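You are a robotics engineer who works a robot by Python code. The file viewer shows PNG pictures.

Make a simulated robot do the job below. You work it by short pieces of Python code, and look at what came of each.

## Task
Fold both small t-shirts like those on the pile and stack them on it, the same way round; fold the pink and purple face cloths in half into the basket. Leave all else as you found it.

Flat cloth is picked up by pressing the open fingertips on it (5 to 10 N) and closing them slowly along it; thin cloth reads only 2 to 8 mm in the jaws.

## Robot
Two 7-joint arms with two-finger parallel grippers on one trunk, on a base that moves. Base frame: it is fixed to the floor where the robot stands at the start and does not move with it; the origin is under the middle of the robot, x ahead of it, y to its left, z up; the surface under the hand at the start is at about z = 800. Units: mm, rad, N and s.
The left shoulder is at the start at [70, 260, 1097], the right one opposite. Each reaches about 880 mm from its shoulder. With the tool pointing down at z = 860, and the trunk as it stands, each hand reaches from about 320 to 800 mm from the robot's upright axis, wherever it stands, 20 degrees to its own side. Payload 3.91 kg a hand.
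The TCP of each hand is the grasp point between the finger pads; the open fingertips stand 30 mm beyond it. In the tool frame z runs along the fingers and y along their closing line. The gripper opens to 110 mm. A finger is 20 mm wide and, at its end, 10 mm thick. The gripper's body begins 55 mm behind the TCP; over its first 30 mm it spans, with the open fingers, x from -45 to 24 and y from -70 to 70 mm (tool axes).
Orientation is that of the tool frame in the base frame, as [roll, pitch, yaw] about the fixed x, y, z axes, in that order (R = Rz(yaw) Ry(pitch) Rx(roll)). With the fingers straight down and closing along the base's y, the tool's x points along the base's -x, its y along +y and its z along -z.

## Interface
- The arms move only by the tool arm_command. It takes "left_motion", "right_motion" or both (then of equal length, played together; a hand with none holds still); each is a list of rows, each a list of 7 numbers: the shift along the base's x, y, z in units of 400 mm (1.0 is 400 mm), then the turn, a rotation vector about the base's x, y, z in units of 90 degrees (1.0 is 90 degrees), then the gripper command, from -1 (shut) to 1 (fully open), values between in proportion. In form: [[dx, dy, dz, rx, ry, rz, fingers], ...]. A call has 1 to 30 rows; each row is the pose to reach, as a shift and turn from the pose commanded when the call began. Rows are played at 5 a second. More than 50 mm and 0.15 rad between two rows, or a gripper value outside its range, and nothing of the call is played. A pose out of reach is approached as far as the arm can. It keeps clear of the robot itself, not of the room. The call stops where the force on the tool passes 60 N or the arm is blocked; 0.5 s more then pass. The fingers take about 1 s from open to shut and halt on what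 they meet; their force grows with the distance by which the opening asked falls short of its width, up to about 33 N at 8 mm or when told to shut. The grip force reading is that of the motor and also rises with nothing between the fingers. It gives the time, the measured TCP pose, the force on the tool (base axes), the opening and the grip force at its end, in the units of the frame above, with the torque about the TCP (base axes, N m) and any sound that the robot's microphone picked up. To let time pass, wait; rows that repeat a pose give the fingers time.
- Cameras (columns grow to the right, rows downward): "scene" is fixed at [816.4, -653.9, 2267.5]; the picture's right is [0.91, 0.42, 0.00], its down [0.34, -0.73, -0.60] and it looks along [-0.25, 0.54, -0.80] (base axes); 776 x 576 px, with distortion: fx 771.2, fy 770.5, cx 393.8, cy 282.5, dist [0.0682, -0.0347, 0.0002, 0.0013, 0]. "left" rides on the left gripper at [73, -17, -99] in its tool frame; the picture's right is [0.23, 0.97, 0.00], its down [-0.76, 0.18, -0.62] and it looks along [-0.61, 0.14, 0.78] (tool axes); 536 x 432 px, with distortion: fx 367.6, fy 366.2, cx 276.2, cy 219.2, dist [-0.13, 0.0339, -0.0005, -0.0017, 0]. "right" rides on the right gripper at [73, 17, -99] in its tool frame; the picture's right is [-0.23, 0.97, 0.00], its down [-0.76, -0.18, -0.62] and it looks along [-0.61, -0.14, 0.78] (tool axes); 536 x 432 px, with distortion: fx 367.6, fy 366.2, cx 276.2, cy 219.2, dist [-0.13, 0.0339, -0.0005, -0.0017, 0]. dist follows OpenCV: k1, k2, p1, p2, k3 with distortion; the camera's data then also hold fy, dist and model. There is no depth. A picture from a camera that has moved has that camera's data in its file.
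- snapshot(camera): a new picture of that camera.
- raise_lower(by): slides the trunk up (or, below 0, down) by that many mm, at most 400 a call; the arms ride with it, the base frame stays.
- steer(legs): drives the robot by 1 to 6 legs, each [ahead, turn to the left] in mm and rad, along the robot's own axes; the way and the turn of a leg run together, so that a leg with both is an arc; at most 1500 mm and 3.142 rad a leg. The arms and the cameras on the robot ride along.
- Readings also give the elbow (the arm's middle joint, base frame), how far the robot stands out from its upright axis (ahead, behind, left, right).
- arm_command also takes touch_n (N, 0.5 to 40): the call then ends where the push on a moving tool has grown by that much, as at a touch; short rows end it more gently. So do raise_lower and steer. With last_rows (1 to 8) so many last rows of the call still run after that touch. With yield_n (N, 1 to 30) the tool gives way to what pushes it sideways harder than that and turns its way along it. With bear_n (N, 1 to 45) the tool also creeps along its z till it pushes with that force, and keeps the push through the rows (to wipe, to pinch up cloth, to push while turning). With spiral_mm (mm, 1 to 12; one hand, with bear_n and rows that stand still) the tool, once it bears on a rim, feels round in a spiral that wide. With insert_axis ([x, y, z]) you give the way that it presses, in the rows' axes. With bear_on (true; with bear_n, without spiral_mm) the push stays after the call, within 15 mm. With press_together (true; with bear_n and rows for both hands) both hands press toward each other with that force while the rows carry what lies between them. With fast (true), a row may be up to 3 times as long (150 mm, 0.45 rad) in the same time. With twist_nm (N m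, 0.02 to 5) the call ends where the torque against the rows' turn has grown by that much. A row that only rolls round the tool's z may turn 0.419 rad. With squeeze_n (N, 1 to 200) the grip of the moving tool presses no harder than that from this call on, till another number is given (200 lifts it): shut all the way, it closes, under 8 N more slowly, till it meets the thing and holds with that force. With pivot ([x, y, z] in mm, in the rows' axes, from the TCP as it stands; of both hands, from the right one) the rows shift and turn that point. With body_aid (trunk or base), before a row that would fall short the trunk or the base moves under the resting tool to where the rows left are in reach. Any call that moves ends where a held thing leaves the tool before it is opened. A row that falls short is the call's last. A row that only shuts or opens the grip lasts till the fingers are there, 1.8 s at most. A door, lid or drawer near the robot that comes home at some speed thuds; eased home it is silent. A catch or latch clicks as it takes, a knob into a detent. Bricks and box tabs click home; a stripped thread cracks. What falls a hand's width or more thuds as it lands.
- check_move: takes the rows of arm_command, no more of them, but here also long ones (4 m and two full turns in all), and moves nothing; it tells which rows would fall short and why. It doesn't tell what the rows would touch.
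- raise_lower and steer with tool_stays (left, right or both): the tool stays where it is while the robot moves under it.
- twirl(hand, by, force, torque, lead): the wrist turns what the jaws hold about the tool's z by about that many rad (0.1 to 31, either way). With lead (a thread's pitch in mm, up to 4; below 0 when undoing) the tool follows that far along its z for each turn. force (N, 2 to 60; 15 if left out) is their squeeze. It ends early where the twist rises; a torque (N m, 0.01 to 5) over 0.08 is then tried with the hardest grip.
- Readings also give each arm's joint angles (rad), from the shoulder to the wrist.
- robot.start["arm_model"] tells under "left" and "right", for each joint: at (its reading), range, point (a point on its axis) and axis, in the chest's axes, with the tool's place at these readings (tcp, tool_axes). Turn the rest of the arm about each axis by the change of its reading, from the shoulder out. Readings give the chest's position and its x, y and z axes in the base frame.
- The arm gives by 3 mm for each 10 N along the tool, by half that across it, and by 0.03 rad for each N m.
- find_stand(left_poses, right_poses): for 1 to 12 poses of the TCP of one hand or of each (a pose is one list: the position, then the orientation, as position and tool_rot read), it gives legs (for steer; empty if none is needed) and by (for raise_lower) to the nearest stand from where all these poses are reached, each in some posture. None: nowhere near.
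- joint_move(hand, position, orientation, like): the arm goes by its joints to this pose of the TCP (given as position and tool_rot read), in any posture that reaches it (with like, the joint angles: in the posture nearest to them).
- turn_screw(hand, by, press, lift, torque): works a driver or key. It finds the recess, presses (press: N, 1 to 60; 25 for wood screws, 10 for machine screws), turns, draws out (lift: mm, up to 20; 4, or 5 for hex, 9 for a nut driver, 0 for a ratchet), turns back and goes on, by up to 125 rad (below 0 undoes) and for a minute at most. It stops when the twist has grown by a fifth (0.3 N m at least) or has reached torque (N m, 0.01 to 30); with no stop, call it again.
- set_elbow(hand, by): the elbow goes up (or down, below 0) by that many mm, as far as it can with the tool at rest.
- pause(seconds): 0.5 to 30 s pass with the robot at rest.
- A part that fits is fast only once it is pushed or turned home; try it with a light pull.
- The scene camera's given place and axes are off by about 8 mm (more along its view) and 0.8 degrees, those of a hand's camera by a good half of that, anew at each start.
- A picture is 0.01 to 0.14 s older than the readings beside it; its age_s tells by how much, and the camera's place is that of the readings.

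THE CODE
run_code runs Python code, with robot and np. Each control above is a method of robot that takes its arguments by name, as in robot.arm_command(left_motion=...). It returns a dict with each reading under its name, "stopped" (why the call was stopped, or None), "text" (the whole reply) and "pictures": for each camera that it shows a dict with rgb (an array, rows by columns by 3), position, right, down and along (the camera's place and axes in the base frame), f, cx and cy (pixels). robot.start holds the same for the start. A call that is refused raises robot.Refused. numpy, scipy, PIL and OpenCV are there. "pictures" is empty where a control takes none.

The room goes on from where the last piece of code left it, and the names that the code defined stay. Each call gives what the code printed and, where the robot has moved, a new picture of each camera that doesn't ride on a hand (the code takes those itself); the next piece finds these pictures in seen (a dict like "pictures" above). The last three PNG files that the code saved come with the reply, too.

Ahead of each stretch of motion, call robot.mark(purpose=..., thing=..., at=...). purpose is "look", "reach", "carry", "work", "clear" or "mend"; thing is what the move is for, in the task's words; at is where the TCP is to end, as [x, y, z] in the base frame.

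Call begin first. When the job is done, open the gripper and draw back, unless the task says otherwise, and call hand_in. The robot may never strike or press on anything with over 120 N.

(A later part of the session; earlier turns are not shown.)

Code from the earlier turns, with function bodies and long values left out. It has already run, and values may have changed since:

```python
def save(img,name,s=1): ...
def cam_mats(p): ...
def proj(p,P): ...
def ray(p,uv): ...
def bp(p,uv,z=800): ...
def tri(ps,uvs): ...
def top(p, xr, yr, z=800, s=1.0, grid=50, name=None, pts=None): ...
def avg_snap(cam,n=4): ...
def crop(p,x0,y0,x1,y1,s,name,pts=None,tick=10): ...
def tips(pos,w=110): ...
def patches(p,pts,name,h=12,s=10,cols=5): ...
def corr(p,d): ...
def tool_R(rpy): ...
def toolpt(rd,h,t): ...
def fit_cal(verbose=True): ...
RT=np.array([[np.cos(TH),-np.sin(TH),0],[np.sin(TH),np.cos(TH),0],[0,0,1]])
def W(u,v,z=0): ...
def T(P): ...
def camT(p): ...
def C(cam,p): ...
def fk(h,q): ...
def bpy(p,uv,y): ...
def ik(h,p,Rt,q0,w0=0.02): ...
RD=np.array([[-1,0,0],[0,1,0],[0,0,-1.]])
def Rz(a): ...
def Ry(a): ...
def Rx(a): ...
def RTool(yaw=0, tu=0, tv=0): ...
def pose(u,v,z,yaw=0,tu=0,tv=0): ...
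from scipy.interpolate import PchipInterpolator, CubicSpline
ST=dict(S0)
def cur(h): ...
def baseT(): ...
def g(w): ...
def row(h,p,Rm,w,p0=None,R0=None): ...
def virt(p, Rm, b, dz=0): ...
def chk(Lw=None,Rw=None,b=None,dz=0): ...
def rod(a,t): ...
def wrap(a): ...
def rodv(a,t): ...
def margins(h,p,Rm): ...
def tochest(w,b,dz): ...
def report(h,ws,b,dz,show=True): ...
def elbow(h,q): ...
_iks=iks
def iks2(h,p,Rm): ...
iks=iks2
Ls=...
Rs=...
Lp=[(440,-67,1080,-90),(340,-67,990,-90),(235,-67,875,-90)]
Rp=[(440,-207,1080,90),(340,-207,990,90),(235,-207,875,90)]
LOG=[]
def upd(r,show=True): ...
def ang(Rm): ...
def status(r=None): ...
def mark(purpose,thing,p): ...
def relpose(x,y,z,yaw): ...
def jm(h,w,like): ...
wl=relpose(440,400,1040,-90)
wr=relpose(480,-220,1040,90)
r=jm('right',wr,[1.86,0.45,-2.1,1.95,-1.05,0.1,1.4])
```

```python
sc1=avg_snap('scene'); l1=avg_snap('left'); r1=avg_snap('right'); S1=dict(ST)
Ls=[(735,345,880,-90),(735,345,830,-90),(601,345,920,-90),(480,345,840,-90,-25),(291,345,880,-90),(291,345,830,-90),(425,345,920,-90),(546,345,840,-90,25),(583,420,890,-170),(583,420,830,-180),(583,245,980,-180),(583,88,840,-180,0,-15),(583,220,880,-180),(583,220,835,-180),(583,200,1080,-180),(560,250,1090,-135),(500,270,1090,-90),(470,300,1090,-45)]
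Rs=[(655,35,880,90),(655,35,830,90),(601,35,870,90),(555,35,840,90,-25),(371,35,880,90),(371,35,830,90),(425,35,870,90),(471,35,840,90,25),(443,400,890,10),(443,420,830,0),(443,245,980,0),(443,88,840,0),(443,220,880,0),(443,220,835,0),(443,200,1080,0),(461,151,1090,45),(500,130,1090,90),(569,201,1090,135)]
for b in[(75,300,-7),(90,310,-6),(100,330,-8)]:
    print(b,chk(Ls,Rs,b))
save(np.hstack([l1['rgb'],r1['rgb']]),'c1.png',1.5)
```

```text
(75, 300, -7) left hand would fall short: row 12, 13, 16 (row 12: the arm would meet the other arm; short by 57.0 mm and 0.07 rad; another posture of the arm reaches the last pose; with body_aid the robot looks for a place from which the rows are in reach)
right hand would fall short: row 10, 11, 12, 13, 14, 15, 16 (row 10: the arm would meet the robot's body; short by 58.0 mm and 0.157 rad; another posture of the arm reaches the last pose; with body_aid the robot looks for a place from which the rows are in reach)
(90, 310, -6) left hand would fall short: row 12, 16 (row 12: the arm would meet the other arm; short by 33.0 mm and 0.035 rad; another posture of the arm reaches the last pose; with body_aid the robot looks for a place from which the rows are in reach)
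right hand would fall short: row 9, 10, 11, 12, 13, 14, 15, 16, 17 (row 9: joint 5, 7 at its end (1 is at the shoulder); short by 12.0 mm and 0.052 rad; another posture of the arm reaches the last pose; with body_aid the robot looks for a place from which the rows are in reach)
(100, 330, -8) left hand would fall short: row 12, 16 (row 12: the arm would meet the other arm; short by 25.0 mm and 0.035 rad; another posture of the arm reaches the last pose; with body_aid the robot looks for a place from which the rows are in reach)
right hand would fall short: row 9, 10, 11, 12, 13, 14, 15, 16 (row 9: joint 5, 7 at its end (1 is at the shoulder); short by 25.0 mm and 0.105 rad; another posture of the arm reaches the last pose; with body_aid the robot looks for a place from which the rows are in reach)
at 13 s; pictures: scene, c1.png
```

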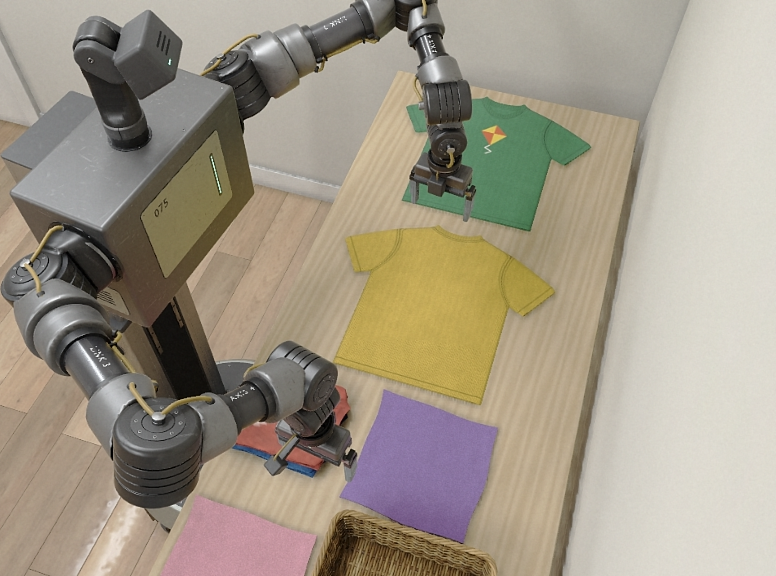

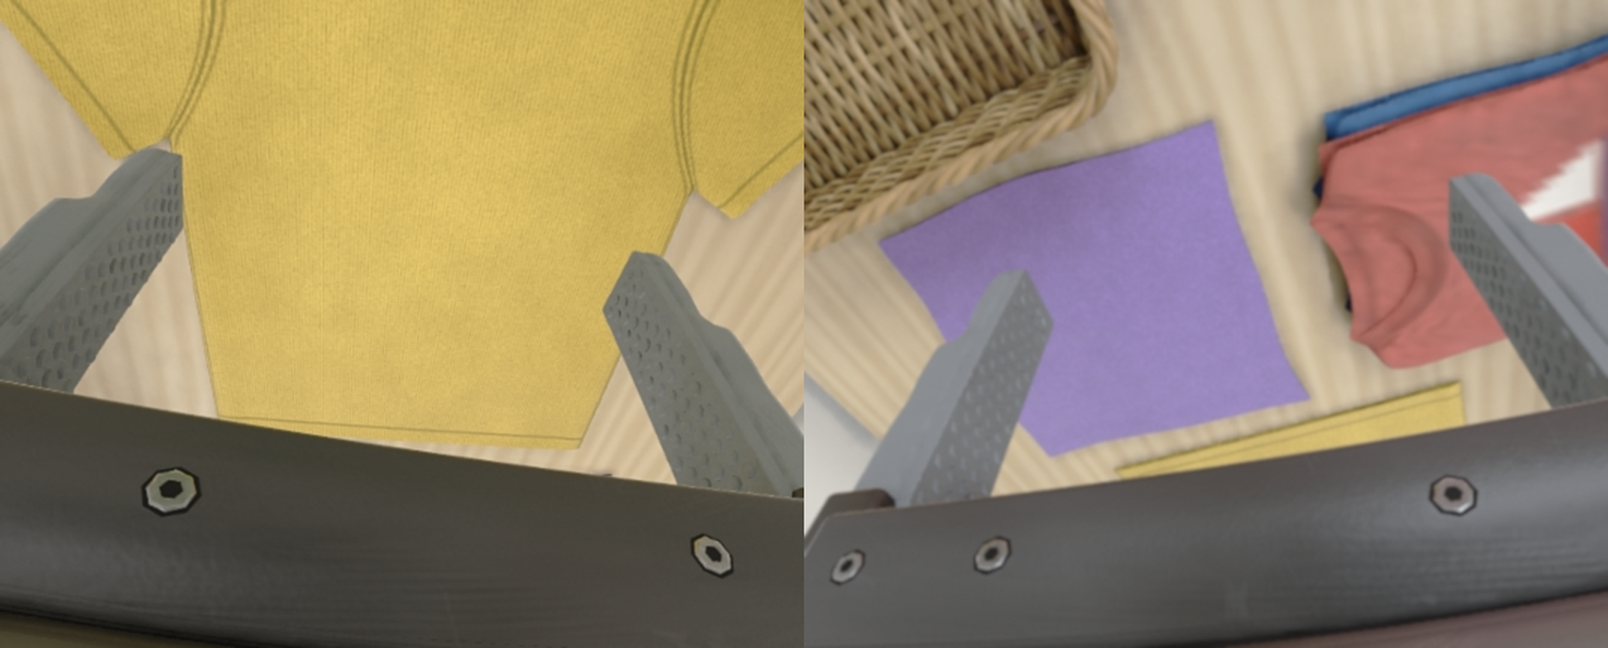

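```python
import re
def short(t):
    out=[]
    for ln in t.split('\n'):
        m=re.match(r'(\w+) hand would fall short: row ([\d, ]+) \(row \d+: ([^;]*); short by ([^;)]*)',ln)
        out.append(f'{m.group(1)[0].upper()}[{m.group(2)}] {m.group(3)[:28]} {m.group(4)}' if m else ln[:40])
    return ' | '.join(out)
for b in[(75,300,-7),(60,270,0),(75,240,5)]:
  for yr in(20,45,135,180):
    for tl in(0,8):
        Ls=[(546,345,840,-90,25),(583,420,890,-170,-tl),(583,420,830,-180,-tl),(583,245,980,-180,-tl),(583,88,840,-180,-tl,-15),(583,220,880,-180,-tl),(583,220,835,-180,-tl),(583,200,1080,-180,-tl)]
        Rs=[(471,35,840,90,25),(443,400,890,yr,tl),(443,420,830,yr,tl),(443,245,980,yr,tl),(443,88,840,yr,tl),(443,220,880,yr,tl),(443,220,835,yr,tl),(443,200,1080,yr,tl)]
        print(b,yr,tl,short(chk(Ls,Rs,b)))
```

```text
(75, 300, -7) 20 0 R[3, 4, 8] the arm would meet the robot 58.0 mm and 0.0 rad
(75, 300, -7) 20 8 L[5] joint 2 at its end (1 is at  27.0 mm and 0.035 rad | R[3, 4, 5, 8] the arm would meet the robot 63.0 mm and 0.0 rad
(75, 300, -7) 45 0 R[3] the arm would meet the robot 58.0 mm and 0.0 rad
(75, 300, -7) 45 8 L[5] joint 2 at its end (1 is at  27.0 mm and 0.035 rad | R[3] the arm would meet the robot 63.0 mm and 0.0 rad
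(75, 300, -7) 135 0 R[3] the arm would meet the robot 58.0 mm and 0.0 rad
(75, 300, -7) 135 8 L[5] joint 2 at its end (1 is at  27.0 mm and 0.035 rad | R[3] the arm would meet the robot 62.0 mm and 0.0 rad
(75, 300, -7) 180 0 R[3] the arm would meet the robot 58.0 mm and 0.0 rad
(75, 300, -7) 180 8 L[5] joint 2 at its end (1 is at  27.0 mm and 0.035 rad | R[3] the arm would meet the robot 64.0 mm and 0.0 rad
(60, 270, 0) 20 0 L[5, 6] the arm would meet the other 176.0 mm and 0.244 rad | R[3, 4, 5, 8] the arm would meet the robot 29.0 mm and 0.0 rad
(60, 270, 0) 20 8 L[5, 6] joint 2 at its end (1 is at  95.0 mm and 0.14 rad | R[3, 4, 5, 6, 8] the arm would meet the robot 32.0 mm and 0.0 rad
(60, 270, 0) 45 0 L[5, 6] joint 2 at its end (1 is at  44.0 mm and 0.052 rad | R[3] the arm would meet the robot 29.0 mm and 0.0 rad
(60, 270, 0) 45 8 L[5, 6] joint 2 at its end (1 is at  87.0 mm and 0.122 rad | R[3] the arm would meet the robot 32.0 mm and 0.0 rad
(60, 270, 0) 135 0 L[5, 6] joint 2 at its end (1 is at  44.0 mm and 0.052 rad | R[3] the arm would meet the robot 29.0 mm and 0.0 rad
(60, 270, 0) 135 8 L[5, 6] joint 2 at its end (1 is at  87.0 mm and 0.122 rad | R[3] the arm would meet the robot 34.0 mm and 0.0 rad
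(60, 270, 0) 180 0 L[5, 6] joint 2 at its end (1 is at  44.0 mm and 0.052 rad | R[3] the arm would meet the robot 29.0 mm and 0.0 rad
(60, 270, 0) 180 8 L[5, 6] joint 2 at its end (1 is at  87.0 mm and 0.122 rad | R[3] the arm would meet the robot 34.0 mm and 0.0 rad
(75, 240, 5) 20 0 L[5, 6, 8] the arm would meet the other 164.0 mm and 0.227 rad | R[3, 4, 5, 6, 8] the arm would meet the robot 20.0 mm and 0.0 rad
(75, 240, 5) 20 8 L[5, 6, 7] joint 2 at its end (1 is at  92.0 mm and 0.14 rad | R[2, 3, 4, 5, 6, 7, 8] joint 5, 7 at its end (1 is  11.0 mm and 0.035 rad
(75, 240, 5) 45 0 L[5, 6] joint 2 at its end (1 is at  47.0 mm and 0.052 rad | R[3] the arm would meet the robot 21.0 mm and 0.0 rad
(75, 240, 5) 45 8 L[5, 6] joint 2 at its end (1 is at  90.0 mm and 0.122 rad | R[3, 8] the arm would meet the robot 32.0 mm and 0.0 rad
(75, 240, 5) 135 0 L[5, 6] joint 2 at its end (1 is at  47.0 mm and 0.052 rad | R[3] the arm would meet the robot 25.0 mm and 0.0 rad
(75, 240, 5) 135 8 L[5, 6] joint 2 at its end (1 is at  90.0 mm and 0.122 rad | R[3] the arm would meet the robot 36.0 mm and 0.0 rad
(75, 240, 5) 180 0 L[5, 6] joint 2 at its end (1 is at  47.0 mm and 0.052 rad | R[3] the arm would meet the robot 25.0 mm and 0.0 rad
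(75, 240, 5) 180 8 L[5, 6] joint 2 at its end (1 is at  90.0 mm and 0.122 rad | R[3] the arm would meet the robot 37.0 mm and 0.0 rad
at 13 s; pictures: scene
```

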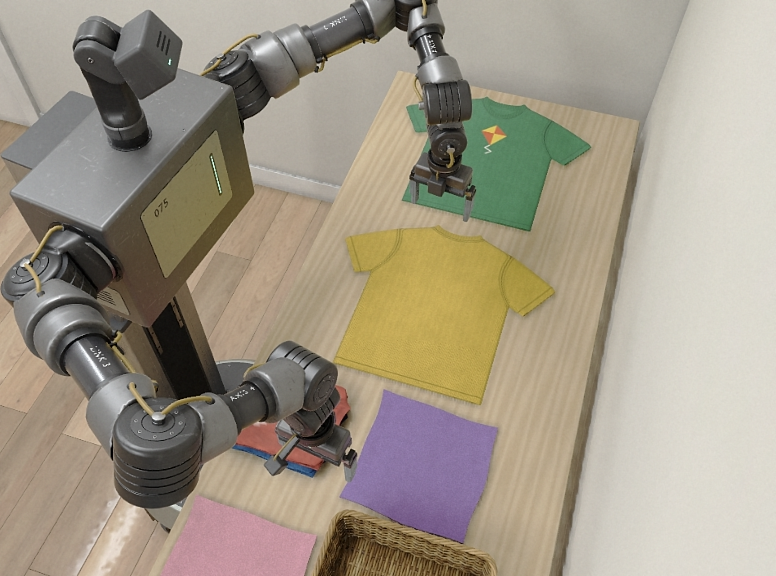

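```python
mark('reach','yellow t-shirt',(560,650,1040))
r=upd(robot.steer(legs=[[0,float(np.radians(97.4))]]))
l2=avg_snap('left',2); r2=avg_snap('right',2); S2=dict(ST)
save(np.hstack([l2['rgb'],r2['rgb']]),'c1.png',1.5)
top(C('left',l2),(-300,1000),(-400,1100),z=0,s=0.7,grid=100,name='top0.png');
```

```text
t 17.9 base [-1.1 -0.1 89.9] chest z 1317.1
left [-397.3  441.9 1039.5] [-0.   0.1  0.3] F [-0.1  0.4  0.1] w 110.2 gf 0.1 q [ 1.93  0.99 -2.15  2.04 -1.23  0.04  1.  ]
right [ 222.6  479.8 1039.8] [179.9  -0.1   0. ] F [-0.1  0.   0. ] w 110.2 gf 0.1 q [ 1.85  0.52 -2.06  1.98 -1.16  0.09  1.42]
at 18 s; pictures: scene, c1.png, top0.png
```

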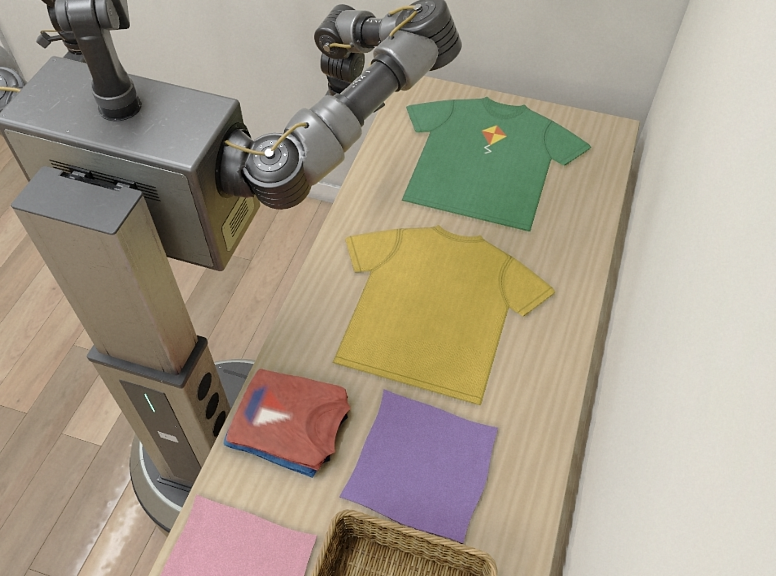

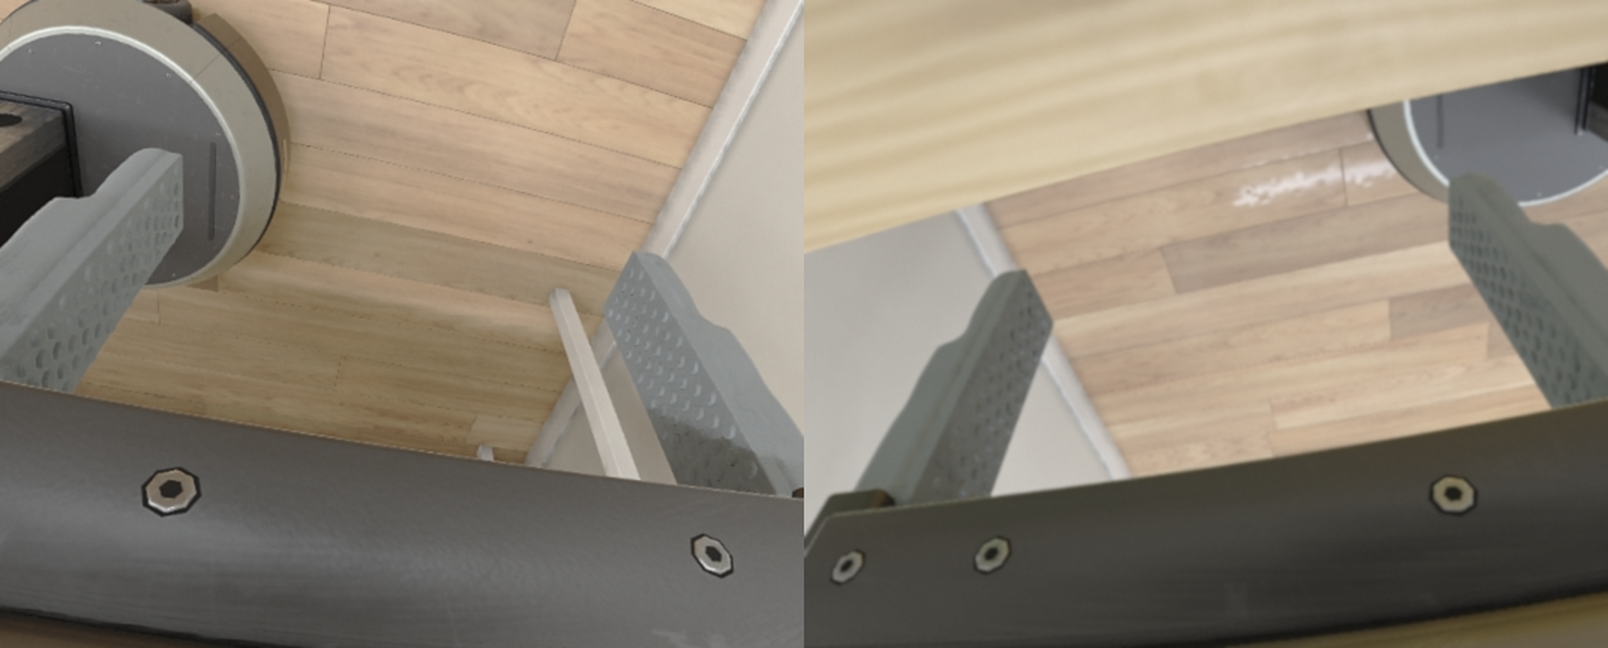

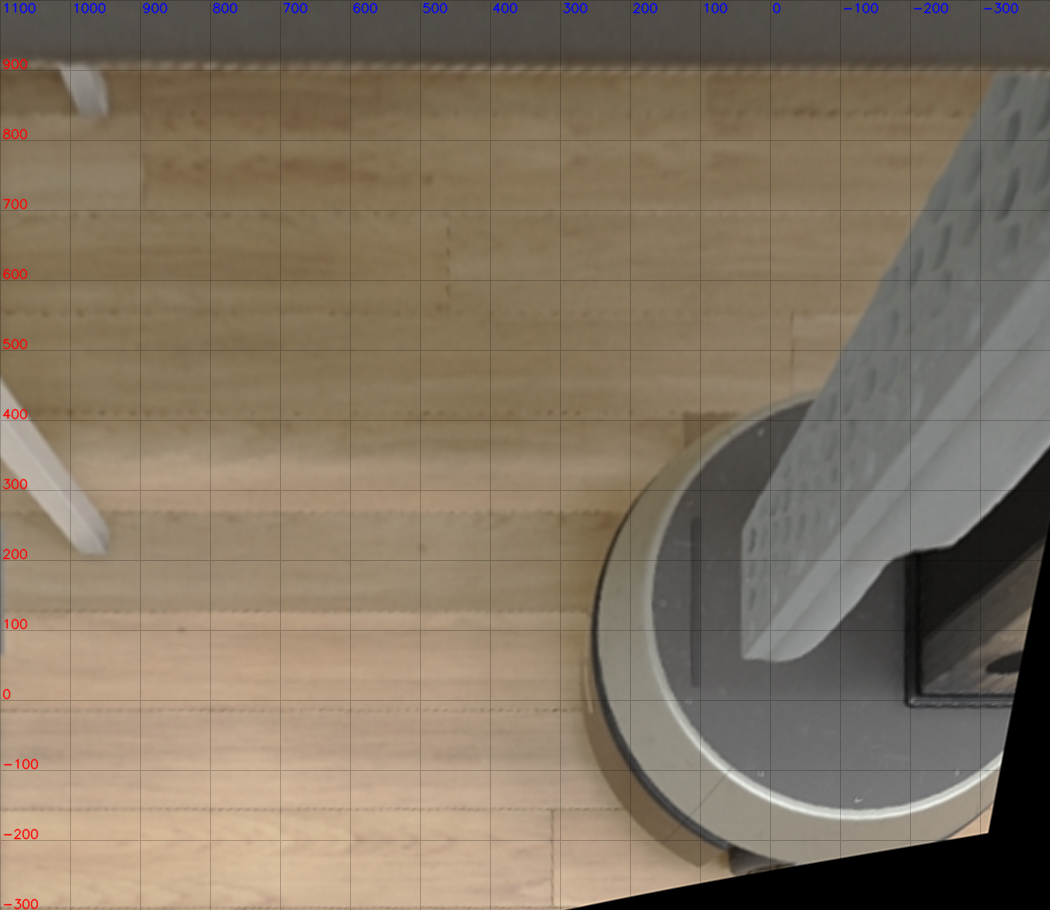

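```python
sc2=avg_snap('scene')
mark('reach','yellow t-shirt',(560,650,1040))
r=upd(robot.steer(legs=[[230,0],[118,float(np.radians(-96))]]))
l3=avg_snap('left',3); r3=avg_snap('right',3); sc3=avg_snap('scene'); S3=dict(ST)
save(np.hstack([l3['rgb'],r3['rgb']]),'c1.png',1.5)
top(C('left',l3),(200,850),(200,900),z=803,s=1.3,name='top0.png');
top(C('right',r3),(200,850),(-150,550),z=803,s=1.3,name='top1.png');
```

```text
t 23.8 base [ 75.7 305.1  -4.8] chest z 1317.1
left [ 550.6  662.1 1038.9] [-94.9   0.2  -0.1] F [0.4 0.2 0.1] w 110.2 gf 0.1 q [ 1.93  0.99 -2.15  2.04 -1.23  0.04  1.  ]
right [ 536.1   41.4 1040.2] [85.  0. -0.] F [-0.1  0.   0.1] w 110.2 gf 0.0 q [ 1.85  0.52 -2.06  1.98 -1.16  0.09  1.42]
at 24 s; pictures: scene, c1.png, top0.png, top1.png
```

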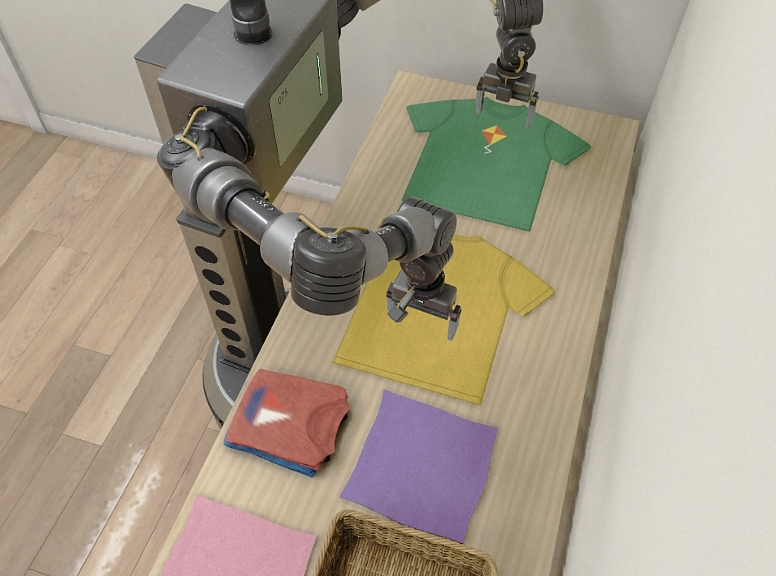

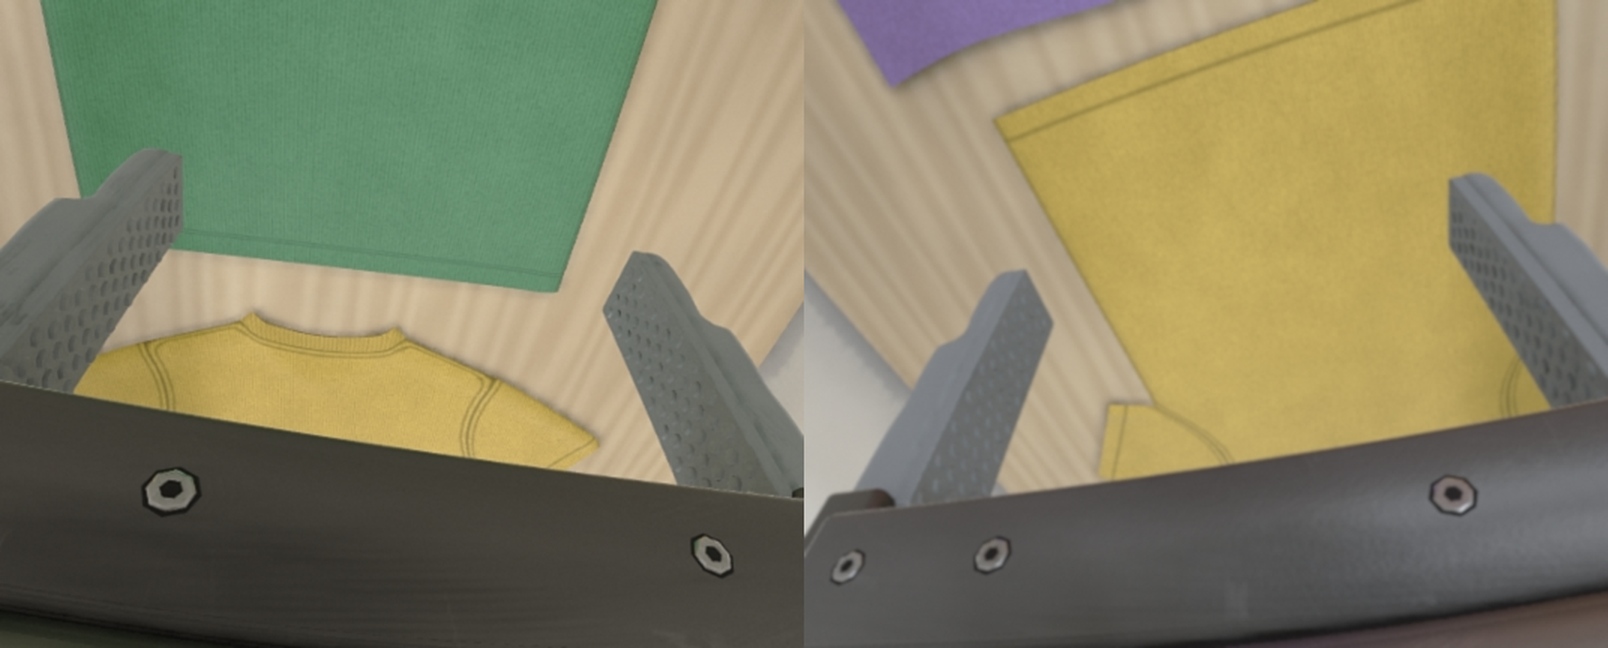

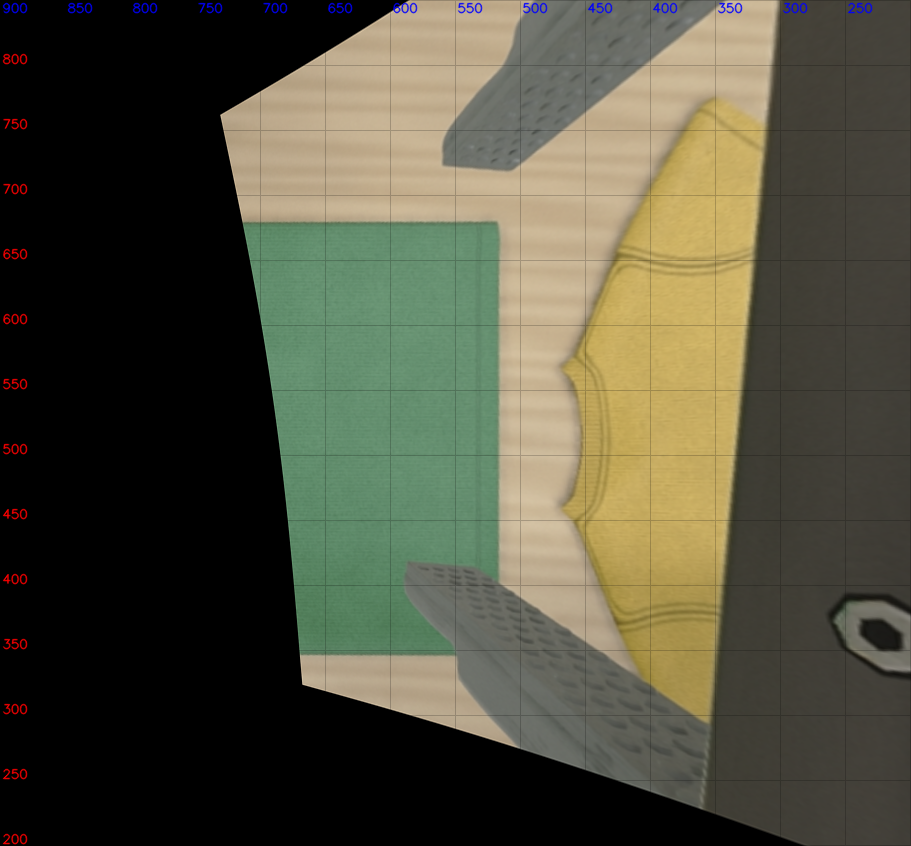

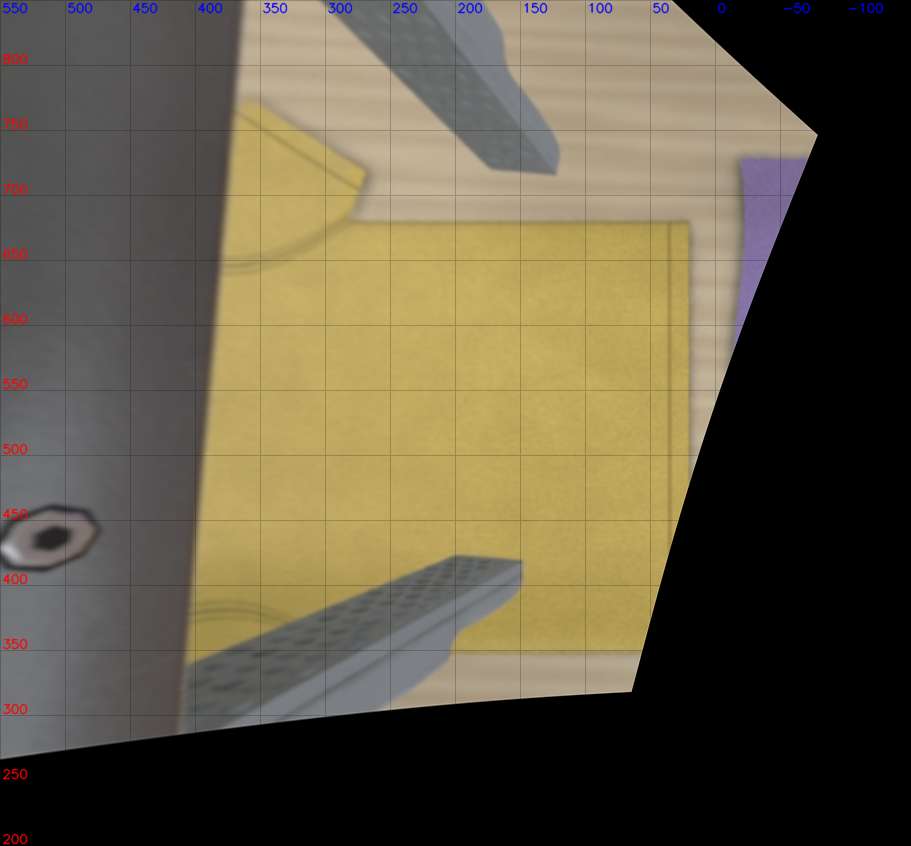

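```python
YAW={'left':-95.,'right':85.}; WID={'left':110.,'right':110.}
def now(h):
    p,Rm=cur(h); a=ang(Rm); a[0]+=360*np.round((YAW[h]-a[0])/360)
    return np.r_[p,a,WID[h]]
def full(h,ws):
    out=[now(h)]
    for w in ws:
        w=list(w); prev=out[-1]
        w=w+[None]*(7-len(w))
        d=[prev[0],prev[1],prev[2],prev[3],0,0,prev[6]]
        out.append(np.array([d[i] if w[i] is None else w[i] for i in range(7)],float))
    return np.array(out)
def sample(paths,step=40,rstep=7.0,n=None,ease=(True,True)):
    K=len(next(iter(paths.values())))
    seg=np.max([np.maximum(np.linalg.norm(np.diff(P[:,:3],axis=0),axis=1)/step,np.linalg.norm(np.diff(P[:,3:6],axis=0),axis=1)/rstep) for P in paths.values()],0)
    seg=np.maximum(seg,0.3); s=np.r_[0,np.cumsum(seg)]
    F={h:PchipInterpolator(s,P) for h,P in paths.items()}
    sd=np.linspace(0,s[-1],400); D={h:F[h](sd) for h in F}
    ds=np.max([np.maximum(np.linalg.norm(np.diff(P[:,:3],axis=0),axis=1)/step,np.linalg.norm(np.diff(P[:,3:6],axis=0),axis=1)/rstep) for P in D.values()],0)
    a=np.r_[0,np.cumsum(np.maximum(ds,1e-4))]
    if n is None: n=int(np.ceil(a[-1]+0.9*ease[0]+0.9*ease[1]))
    w=np.ones(n)
    if n>=4:
        if ease[0]: w[0]=0.35;w[1]=0.75
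        if ease[1]: w[-1]=0.35;w[-2]=0.75
    t=np.cumsum(w)/w.sum()*a[-1]
    return {h:F[h](np.interp(t,a,sd)) for h in F}
def torows(h,P):
    p0,R0=cur(h)
    return [row(h,x[:3],RTool(*x[3:6]),x[6],p0,R0) for x in P]
def play(S,check=True,dry=False,show=True,**kw):
    args={h+'_motion':torows(h,P) for h,P in S.items()}
    n=len(next(iter(S.values())))
    if check or dry:
        t=robot.check_move(**args)['text']
        if dry or 'short' in t:
            print('rows',n,'CHECK:',t)
            if dry: return None
            raise RuntimeError('check failed')
    r=robot.arm_command(**args,**kw)
    for h,P in S.items(): YAW[h]=P[-1][3]; WID[h]=P[-1][6]
    upd(r,show); return r
def go(L=None,R=None,step=40,rstep=7.0,n=None,ease=(True,True),check=True,dry=False,**kw):
    paths={h:full(h,ws) for h,ws in(('left',L),('right',R)) if ws is not None}
    return play(sample(paths,step,rstep,n,ease),check,dry,**kw)
def hands(name='c1.png',s=1.5,n=2):
    global hl,hr
    hl=avg_snap('left',n);hr=avg_snap('right',n)
    save(np.hstack([hl['rgb'],hr['rgb']]),name,s)
mark('reach','yellow t-shirt',(735,347,839))
r=go(L=[(715,390,890,-90,0,0,40),(735,347,839,-90,0,0,34)],R=[(645,35,890,90,0,0,36),(656,34,839,90,0,0,30)])
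hands()
```

```text
rows 13 CHECK: left hand would fall short: row 13 (row 13: joint 3 at its end (1 is at the shoulder); short by 4.0 mm and 0.0 rad; another posture of the arm reaches the last pose; with body_aid the robot looks for a place from which the rows are in reach)
Traceback (most recent call last):
  File "code18", line 52, in <module>
    r=go(L=[(715,390,890,-90,0,0,40),(735,347,839,-90,0,0,34)],R=[(645,35,890,90,0,0,36),(656,34,839,90,0,0,30)])
  File "code18", line 46, in go
    return play(sample(paths,step,rstep,n,ease),check,dry,**kw)
  File "code18", line 40, in play
    raise RuntimeError('check failed')
RuntimeError: check failed
at 24 s; pictures: scene
```

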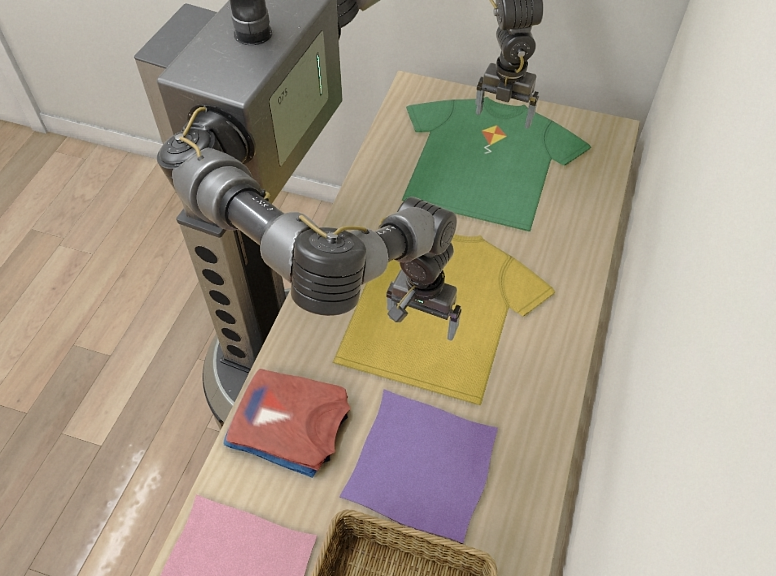

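```python
b=baseT()
for dz in(0,-30,-50):
  for us in(735,725):
    Ls=[(715,390,890,-90),(us,347,825,-90),(601,345,920,-90),(480,345,840,-90,-25),(291,345,880,-90),(291,345,825,-90),(425,345,920,-90),(546,345,840,-90,25)]
    Rs=[(655,35,880,90),(655,35,825,90),(601,35,870,90),(555,35,840,90,-25),(371,35,880,90),(371,35,825,90),(425,35,870,90),(471,35,840,90,25)]
    print(dz,us,short(chk(Ls,Rs,b,dz)))
```

```text
0 735 L[2] joint 3 at its end (1 is at  11.0 mm and 0.0 rad
0 725 every row is in reach
-30 735 every row is in reach
-30 725 every row is in reach
-50 735 every row is in reach
-50 725 every row is in reach
at 24 s; pictures: scene
```

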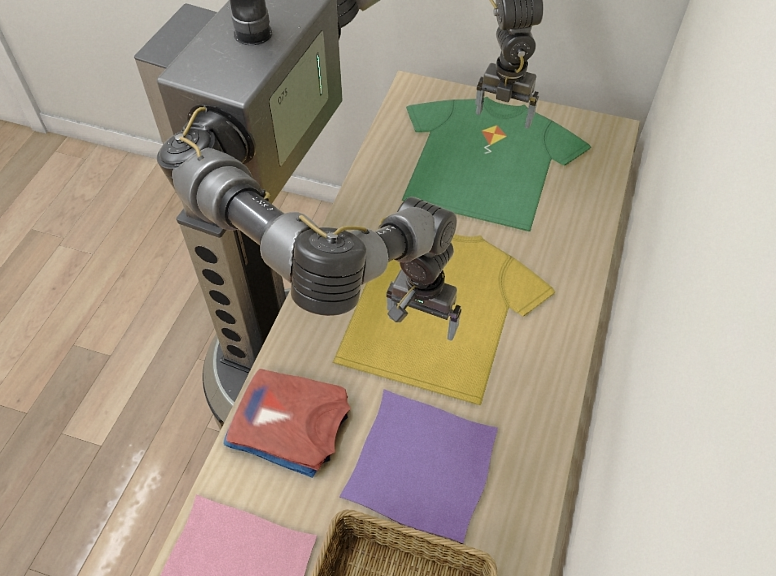

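```python
mark('reach','yellow t-shirt',(735,347,839))
r=upd(robot.raise_lower(by=-45),False)
r=go(L=[(715,390,885,-90,0,0,40),(735,347,839,-90,0,0,34)],R=[(645,35,885,90,0,0,36),(656,34,839,90,0,0,30)])
hands()
```

```text
t 27.9 base [ 75.6 305.1  -4.8] chest z 1271.0
left [735.4 347.1 838.8] [-89.8  -0.4   0.2] F [ 0.8 -0.3 -0.1] w 34.2 gf 0.1 q [ 1.39 -0.19 -2.34  0.46 -1.02  0.55  0.96]
right [656.1  34.5 839.3] [90.1 -0.2 -0. ] F [0.  0.1 0.1] w 31.0 gf 0.1 q [ 1.52  0.27 -2.19  1.19 -0.95  0.18  0.9 ]
at 28 s; pictures: scene, c1.png
```

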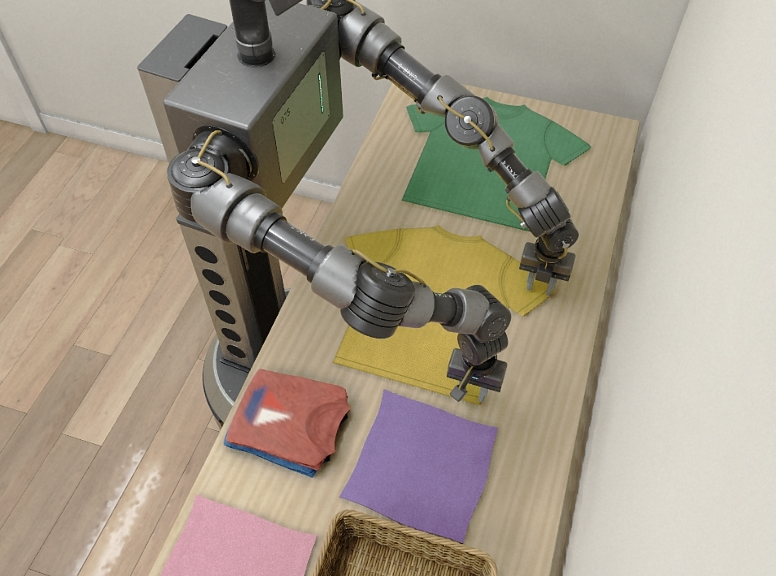

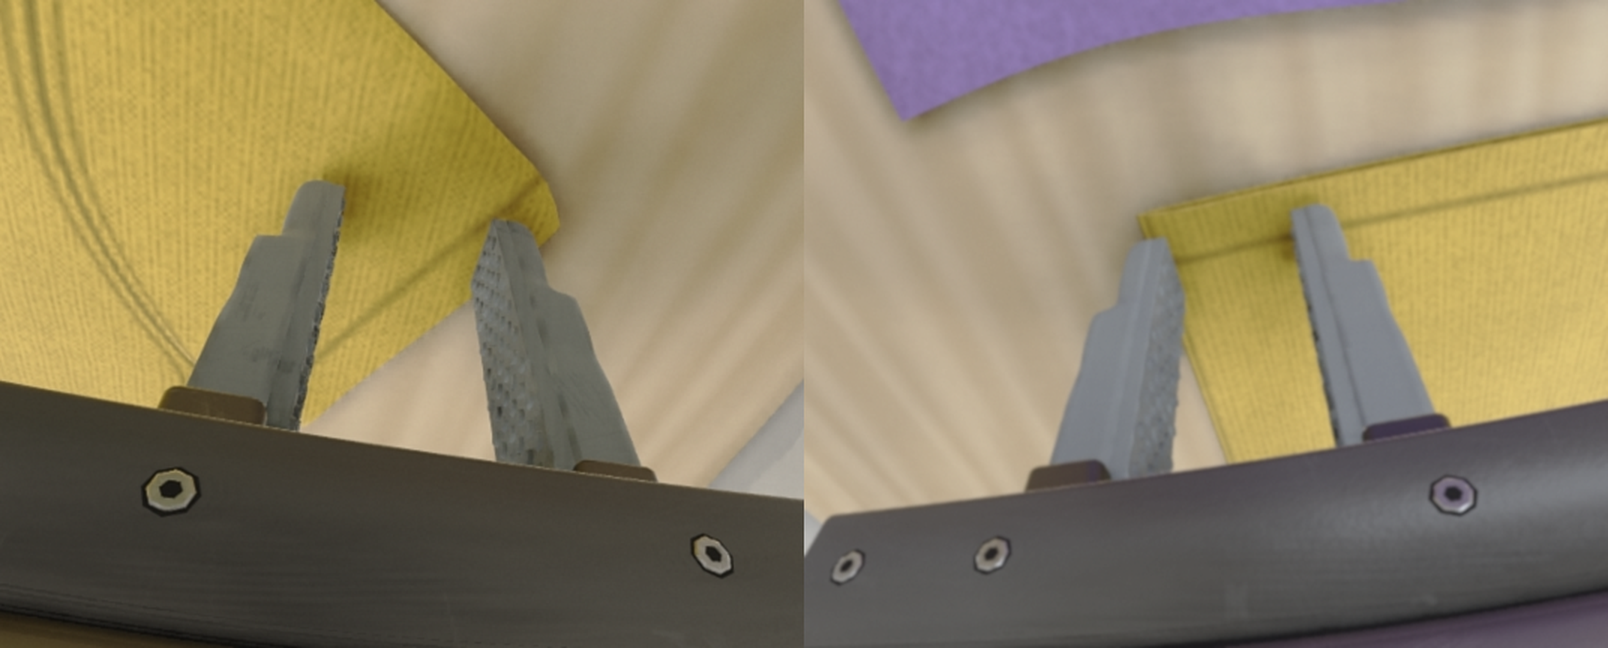

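```python
def still(h,ws,shift=None):
    return [[*(map(float,RT@np.array(shift[i])/400) if shift is not None else (0.,0.,0.)),0.,0.,0.,g(w)] for i,w in enumerate(ws)]
mark('work','yellow t-shirt',(735,347,832))
r=upd(robot.arm_command(left_motion=still('left',[34]*2),right_motion=still('right',[30]*2),bear_n=7))
print(r['text'][:300]); hands()
```

```text
t 29.1 base [ 75.6 305.1  -4.8] chest z 1271.0
left [735.7 347.2 833.5] [-89.8  -0.3   0.2] F [0.2 0.1 0.9] w 34.2 gf 0.0 q [ 1.38 -0.2  -2.37  0.44 -1.01  0.56  0.96]
right [656.   33.4 833.9] [90.  -0.2 -0. ] F [-0.2  0.   0.5] w 28.1 gf 0.3 q [ 1.51  0.27 -2.2   1.18 -0.95  0.18  0.89]
time: 29.1
left_position: [686.4, 436.7, 833.5]
left_tool_rot: [-3.136, -0.003, 1.7]
left_wrist_force: [0.2, 0.1, 0.9]
left_mean force: [0.23, 0.24, 0.53]
left_moment: [-0.02, 0.03, 0.0]
left_width: 34.2
left_grip_force: 0.0
left_joint angles: [1.377, -0.197, -2.367, 0.435, -1.009, 0.564, 0.963]
lef
at 29 s; pictures: scene, c1.png
```

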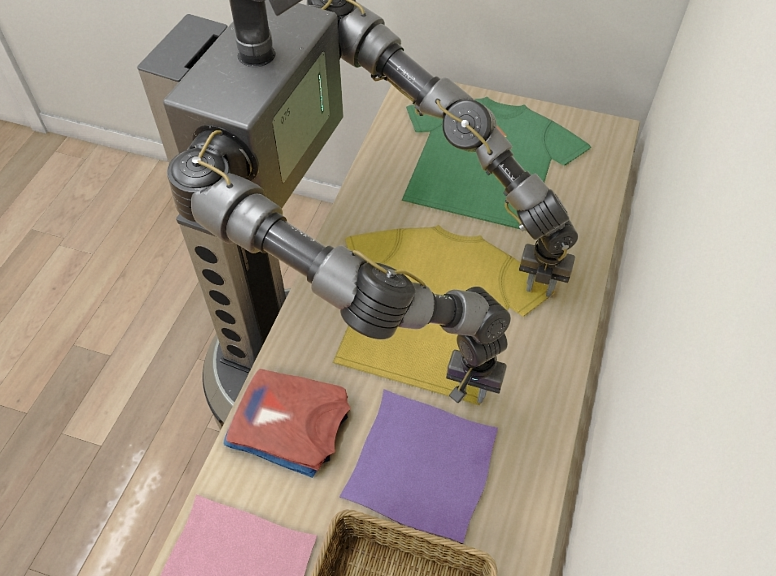

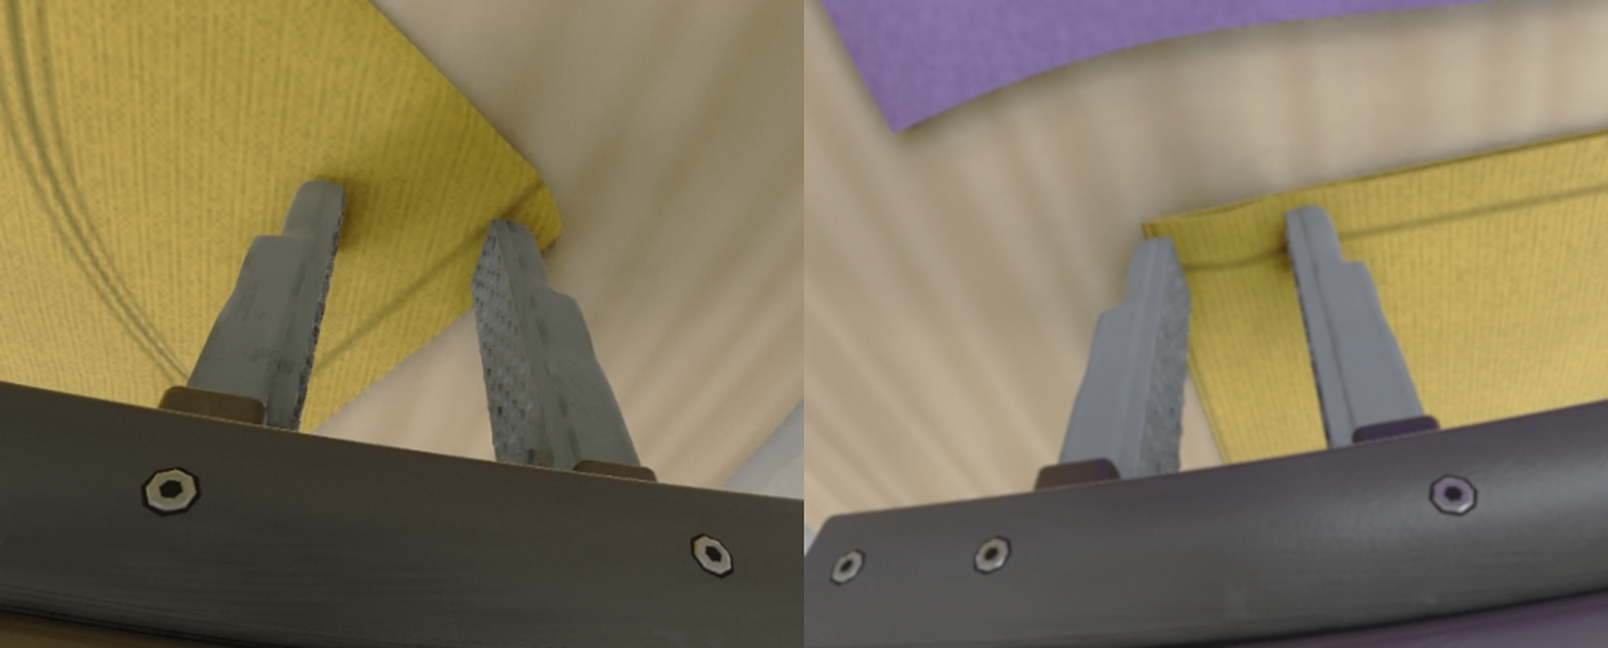

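```python
def pinch(spec,force=7,pre=5,nclose=7,post=2,**kw):
    # spec[h]=(opening, inward unit direction (u,v), share of half opening that the TCP follows)
    args={}
    for h,(w0,d,k) in spec.items():
        ws=[w0]*pre+list(np.linspace(w0,0,nclose+1)[1:])+[0]*post
        sh=[np.r_[np.array(d)*k*(w0-max(w,4))/2,0] for w in ws]
        args[h+'_motion']=still(h,ws,sh)
    r=robot.arm_command(**args,bear_n=force,**kw)
    for h in spec: WID[h]=0.
    upd(r); return r
r=pinch({'left':(34,(-1,0),0.7),'right':(28,(-1,0),0.7)},pre=4)
hands()
```

```text
t 32.0 base [ 75.6 305.1  -4.8] chest z 1271.0
left [726.3 346.9 832.3] [-90.1   0.1  -0. ] F [1.  0.1 7.8] w 2.9 gf 33.4 q [ 1.39 -0.14 -2.24  0.56 -1.04  0.42  0.96]
right [648.3  34.  832.6] [90.   0.2 -0.2] F [1.7 0.1 5.8] w 4.0 gf 23.9 q [ 1.5   0.29 -2.19  1.22 -0.95  0.14  0.91]
at 35 s; pictures: scene, c1.png
```

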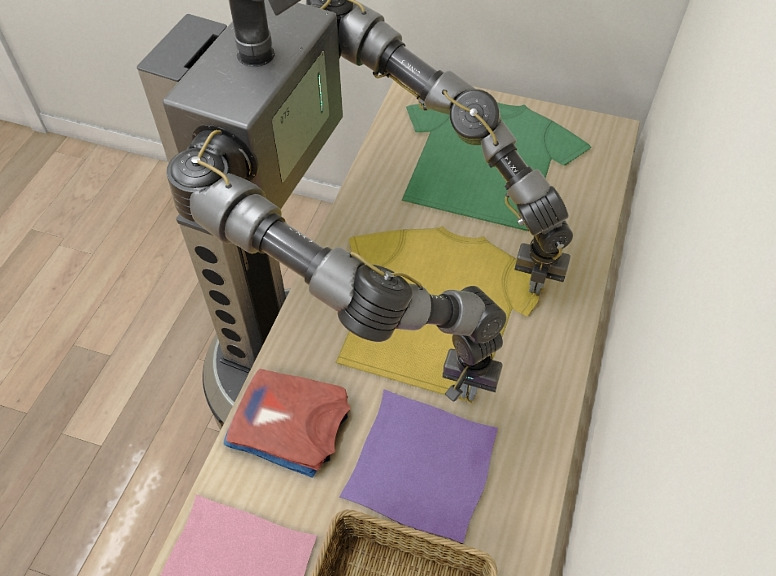

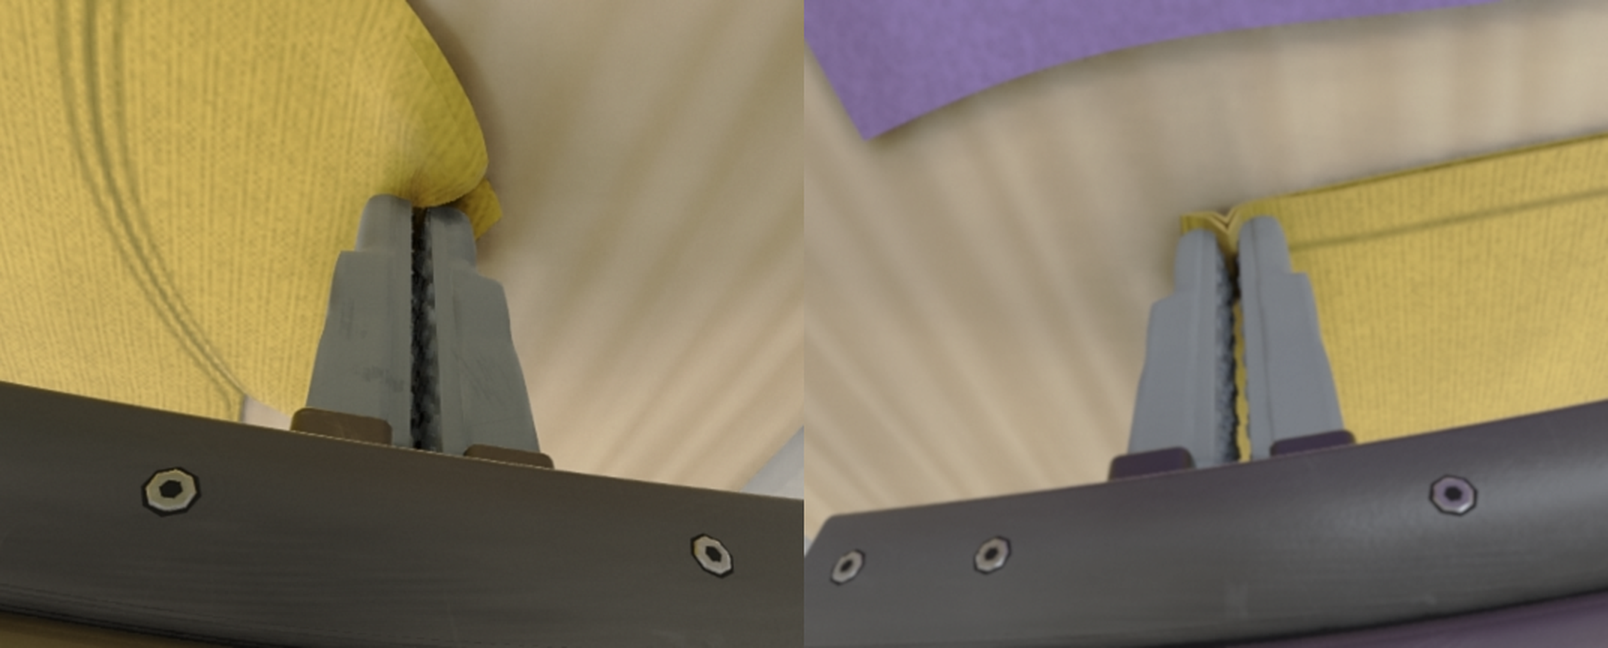

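```python
def scene(xr=(180,830),yr=(-60,560),z=803,s=1.7,name='top0.png',grid=50,pts=None):
    global scN
    scN=avg_snap('scene',3); return top(C('scene',scN),xr,yr,z=z,s=s,name=name,grid=grid,pts=pts)
scene();
```

```text
at 37 s; pictures: top0.png
```

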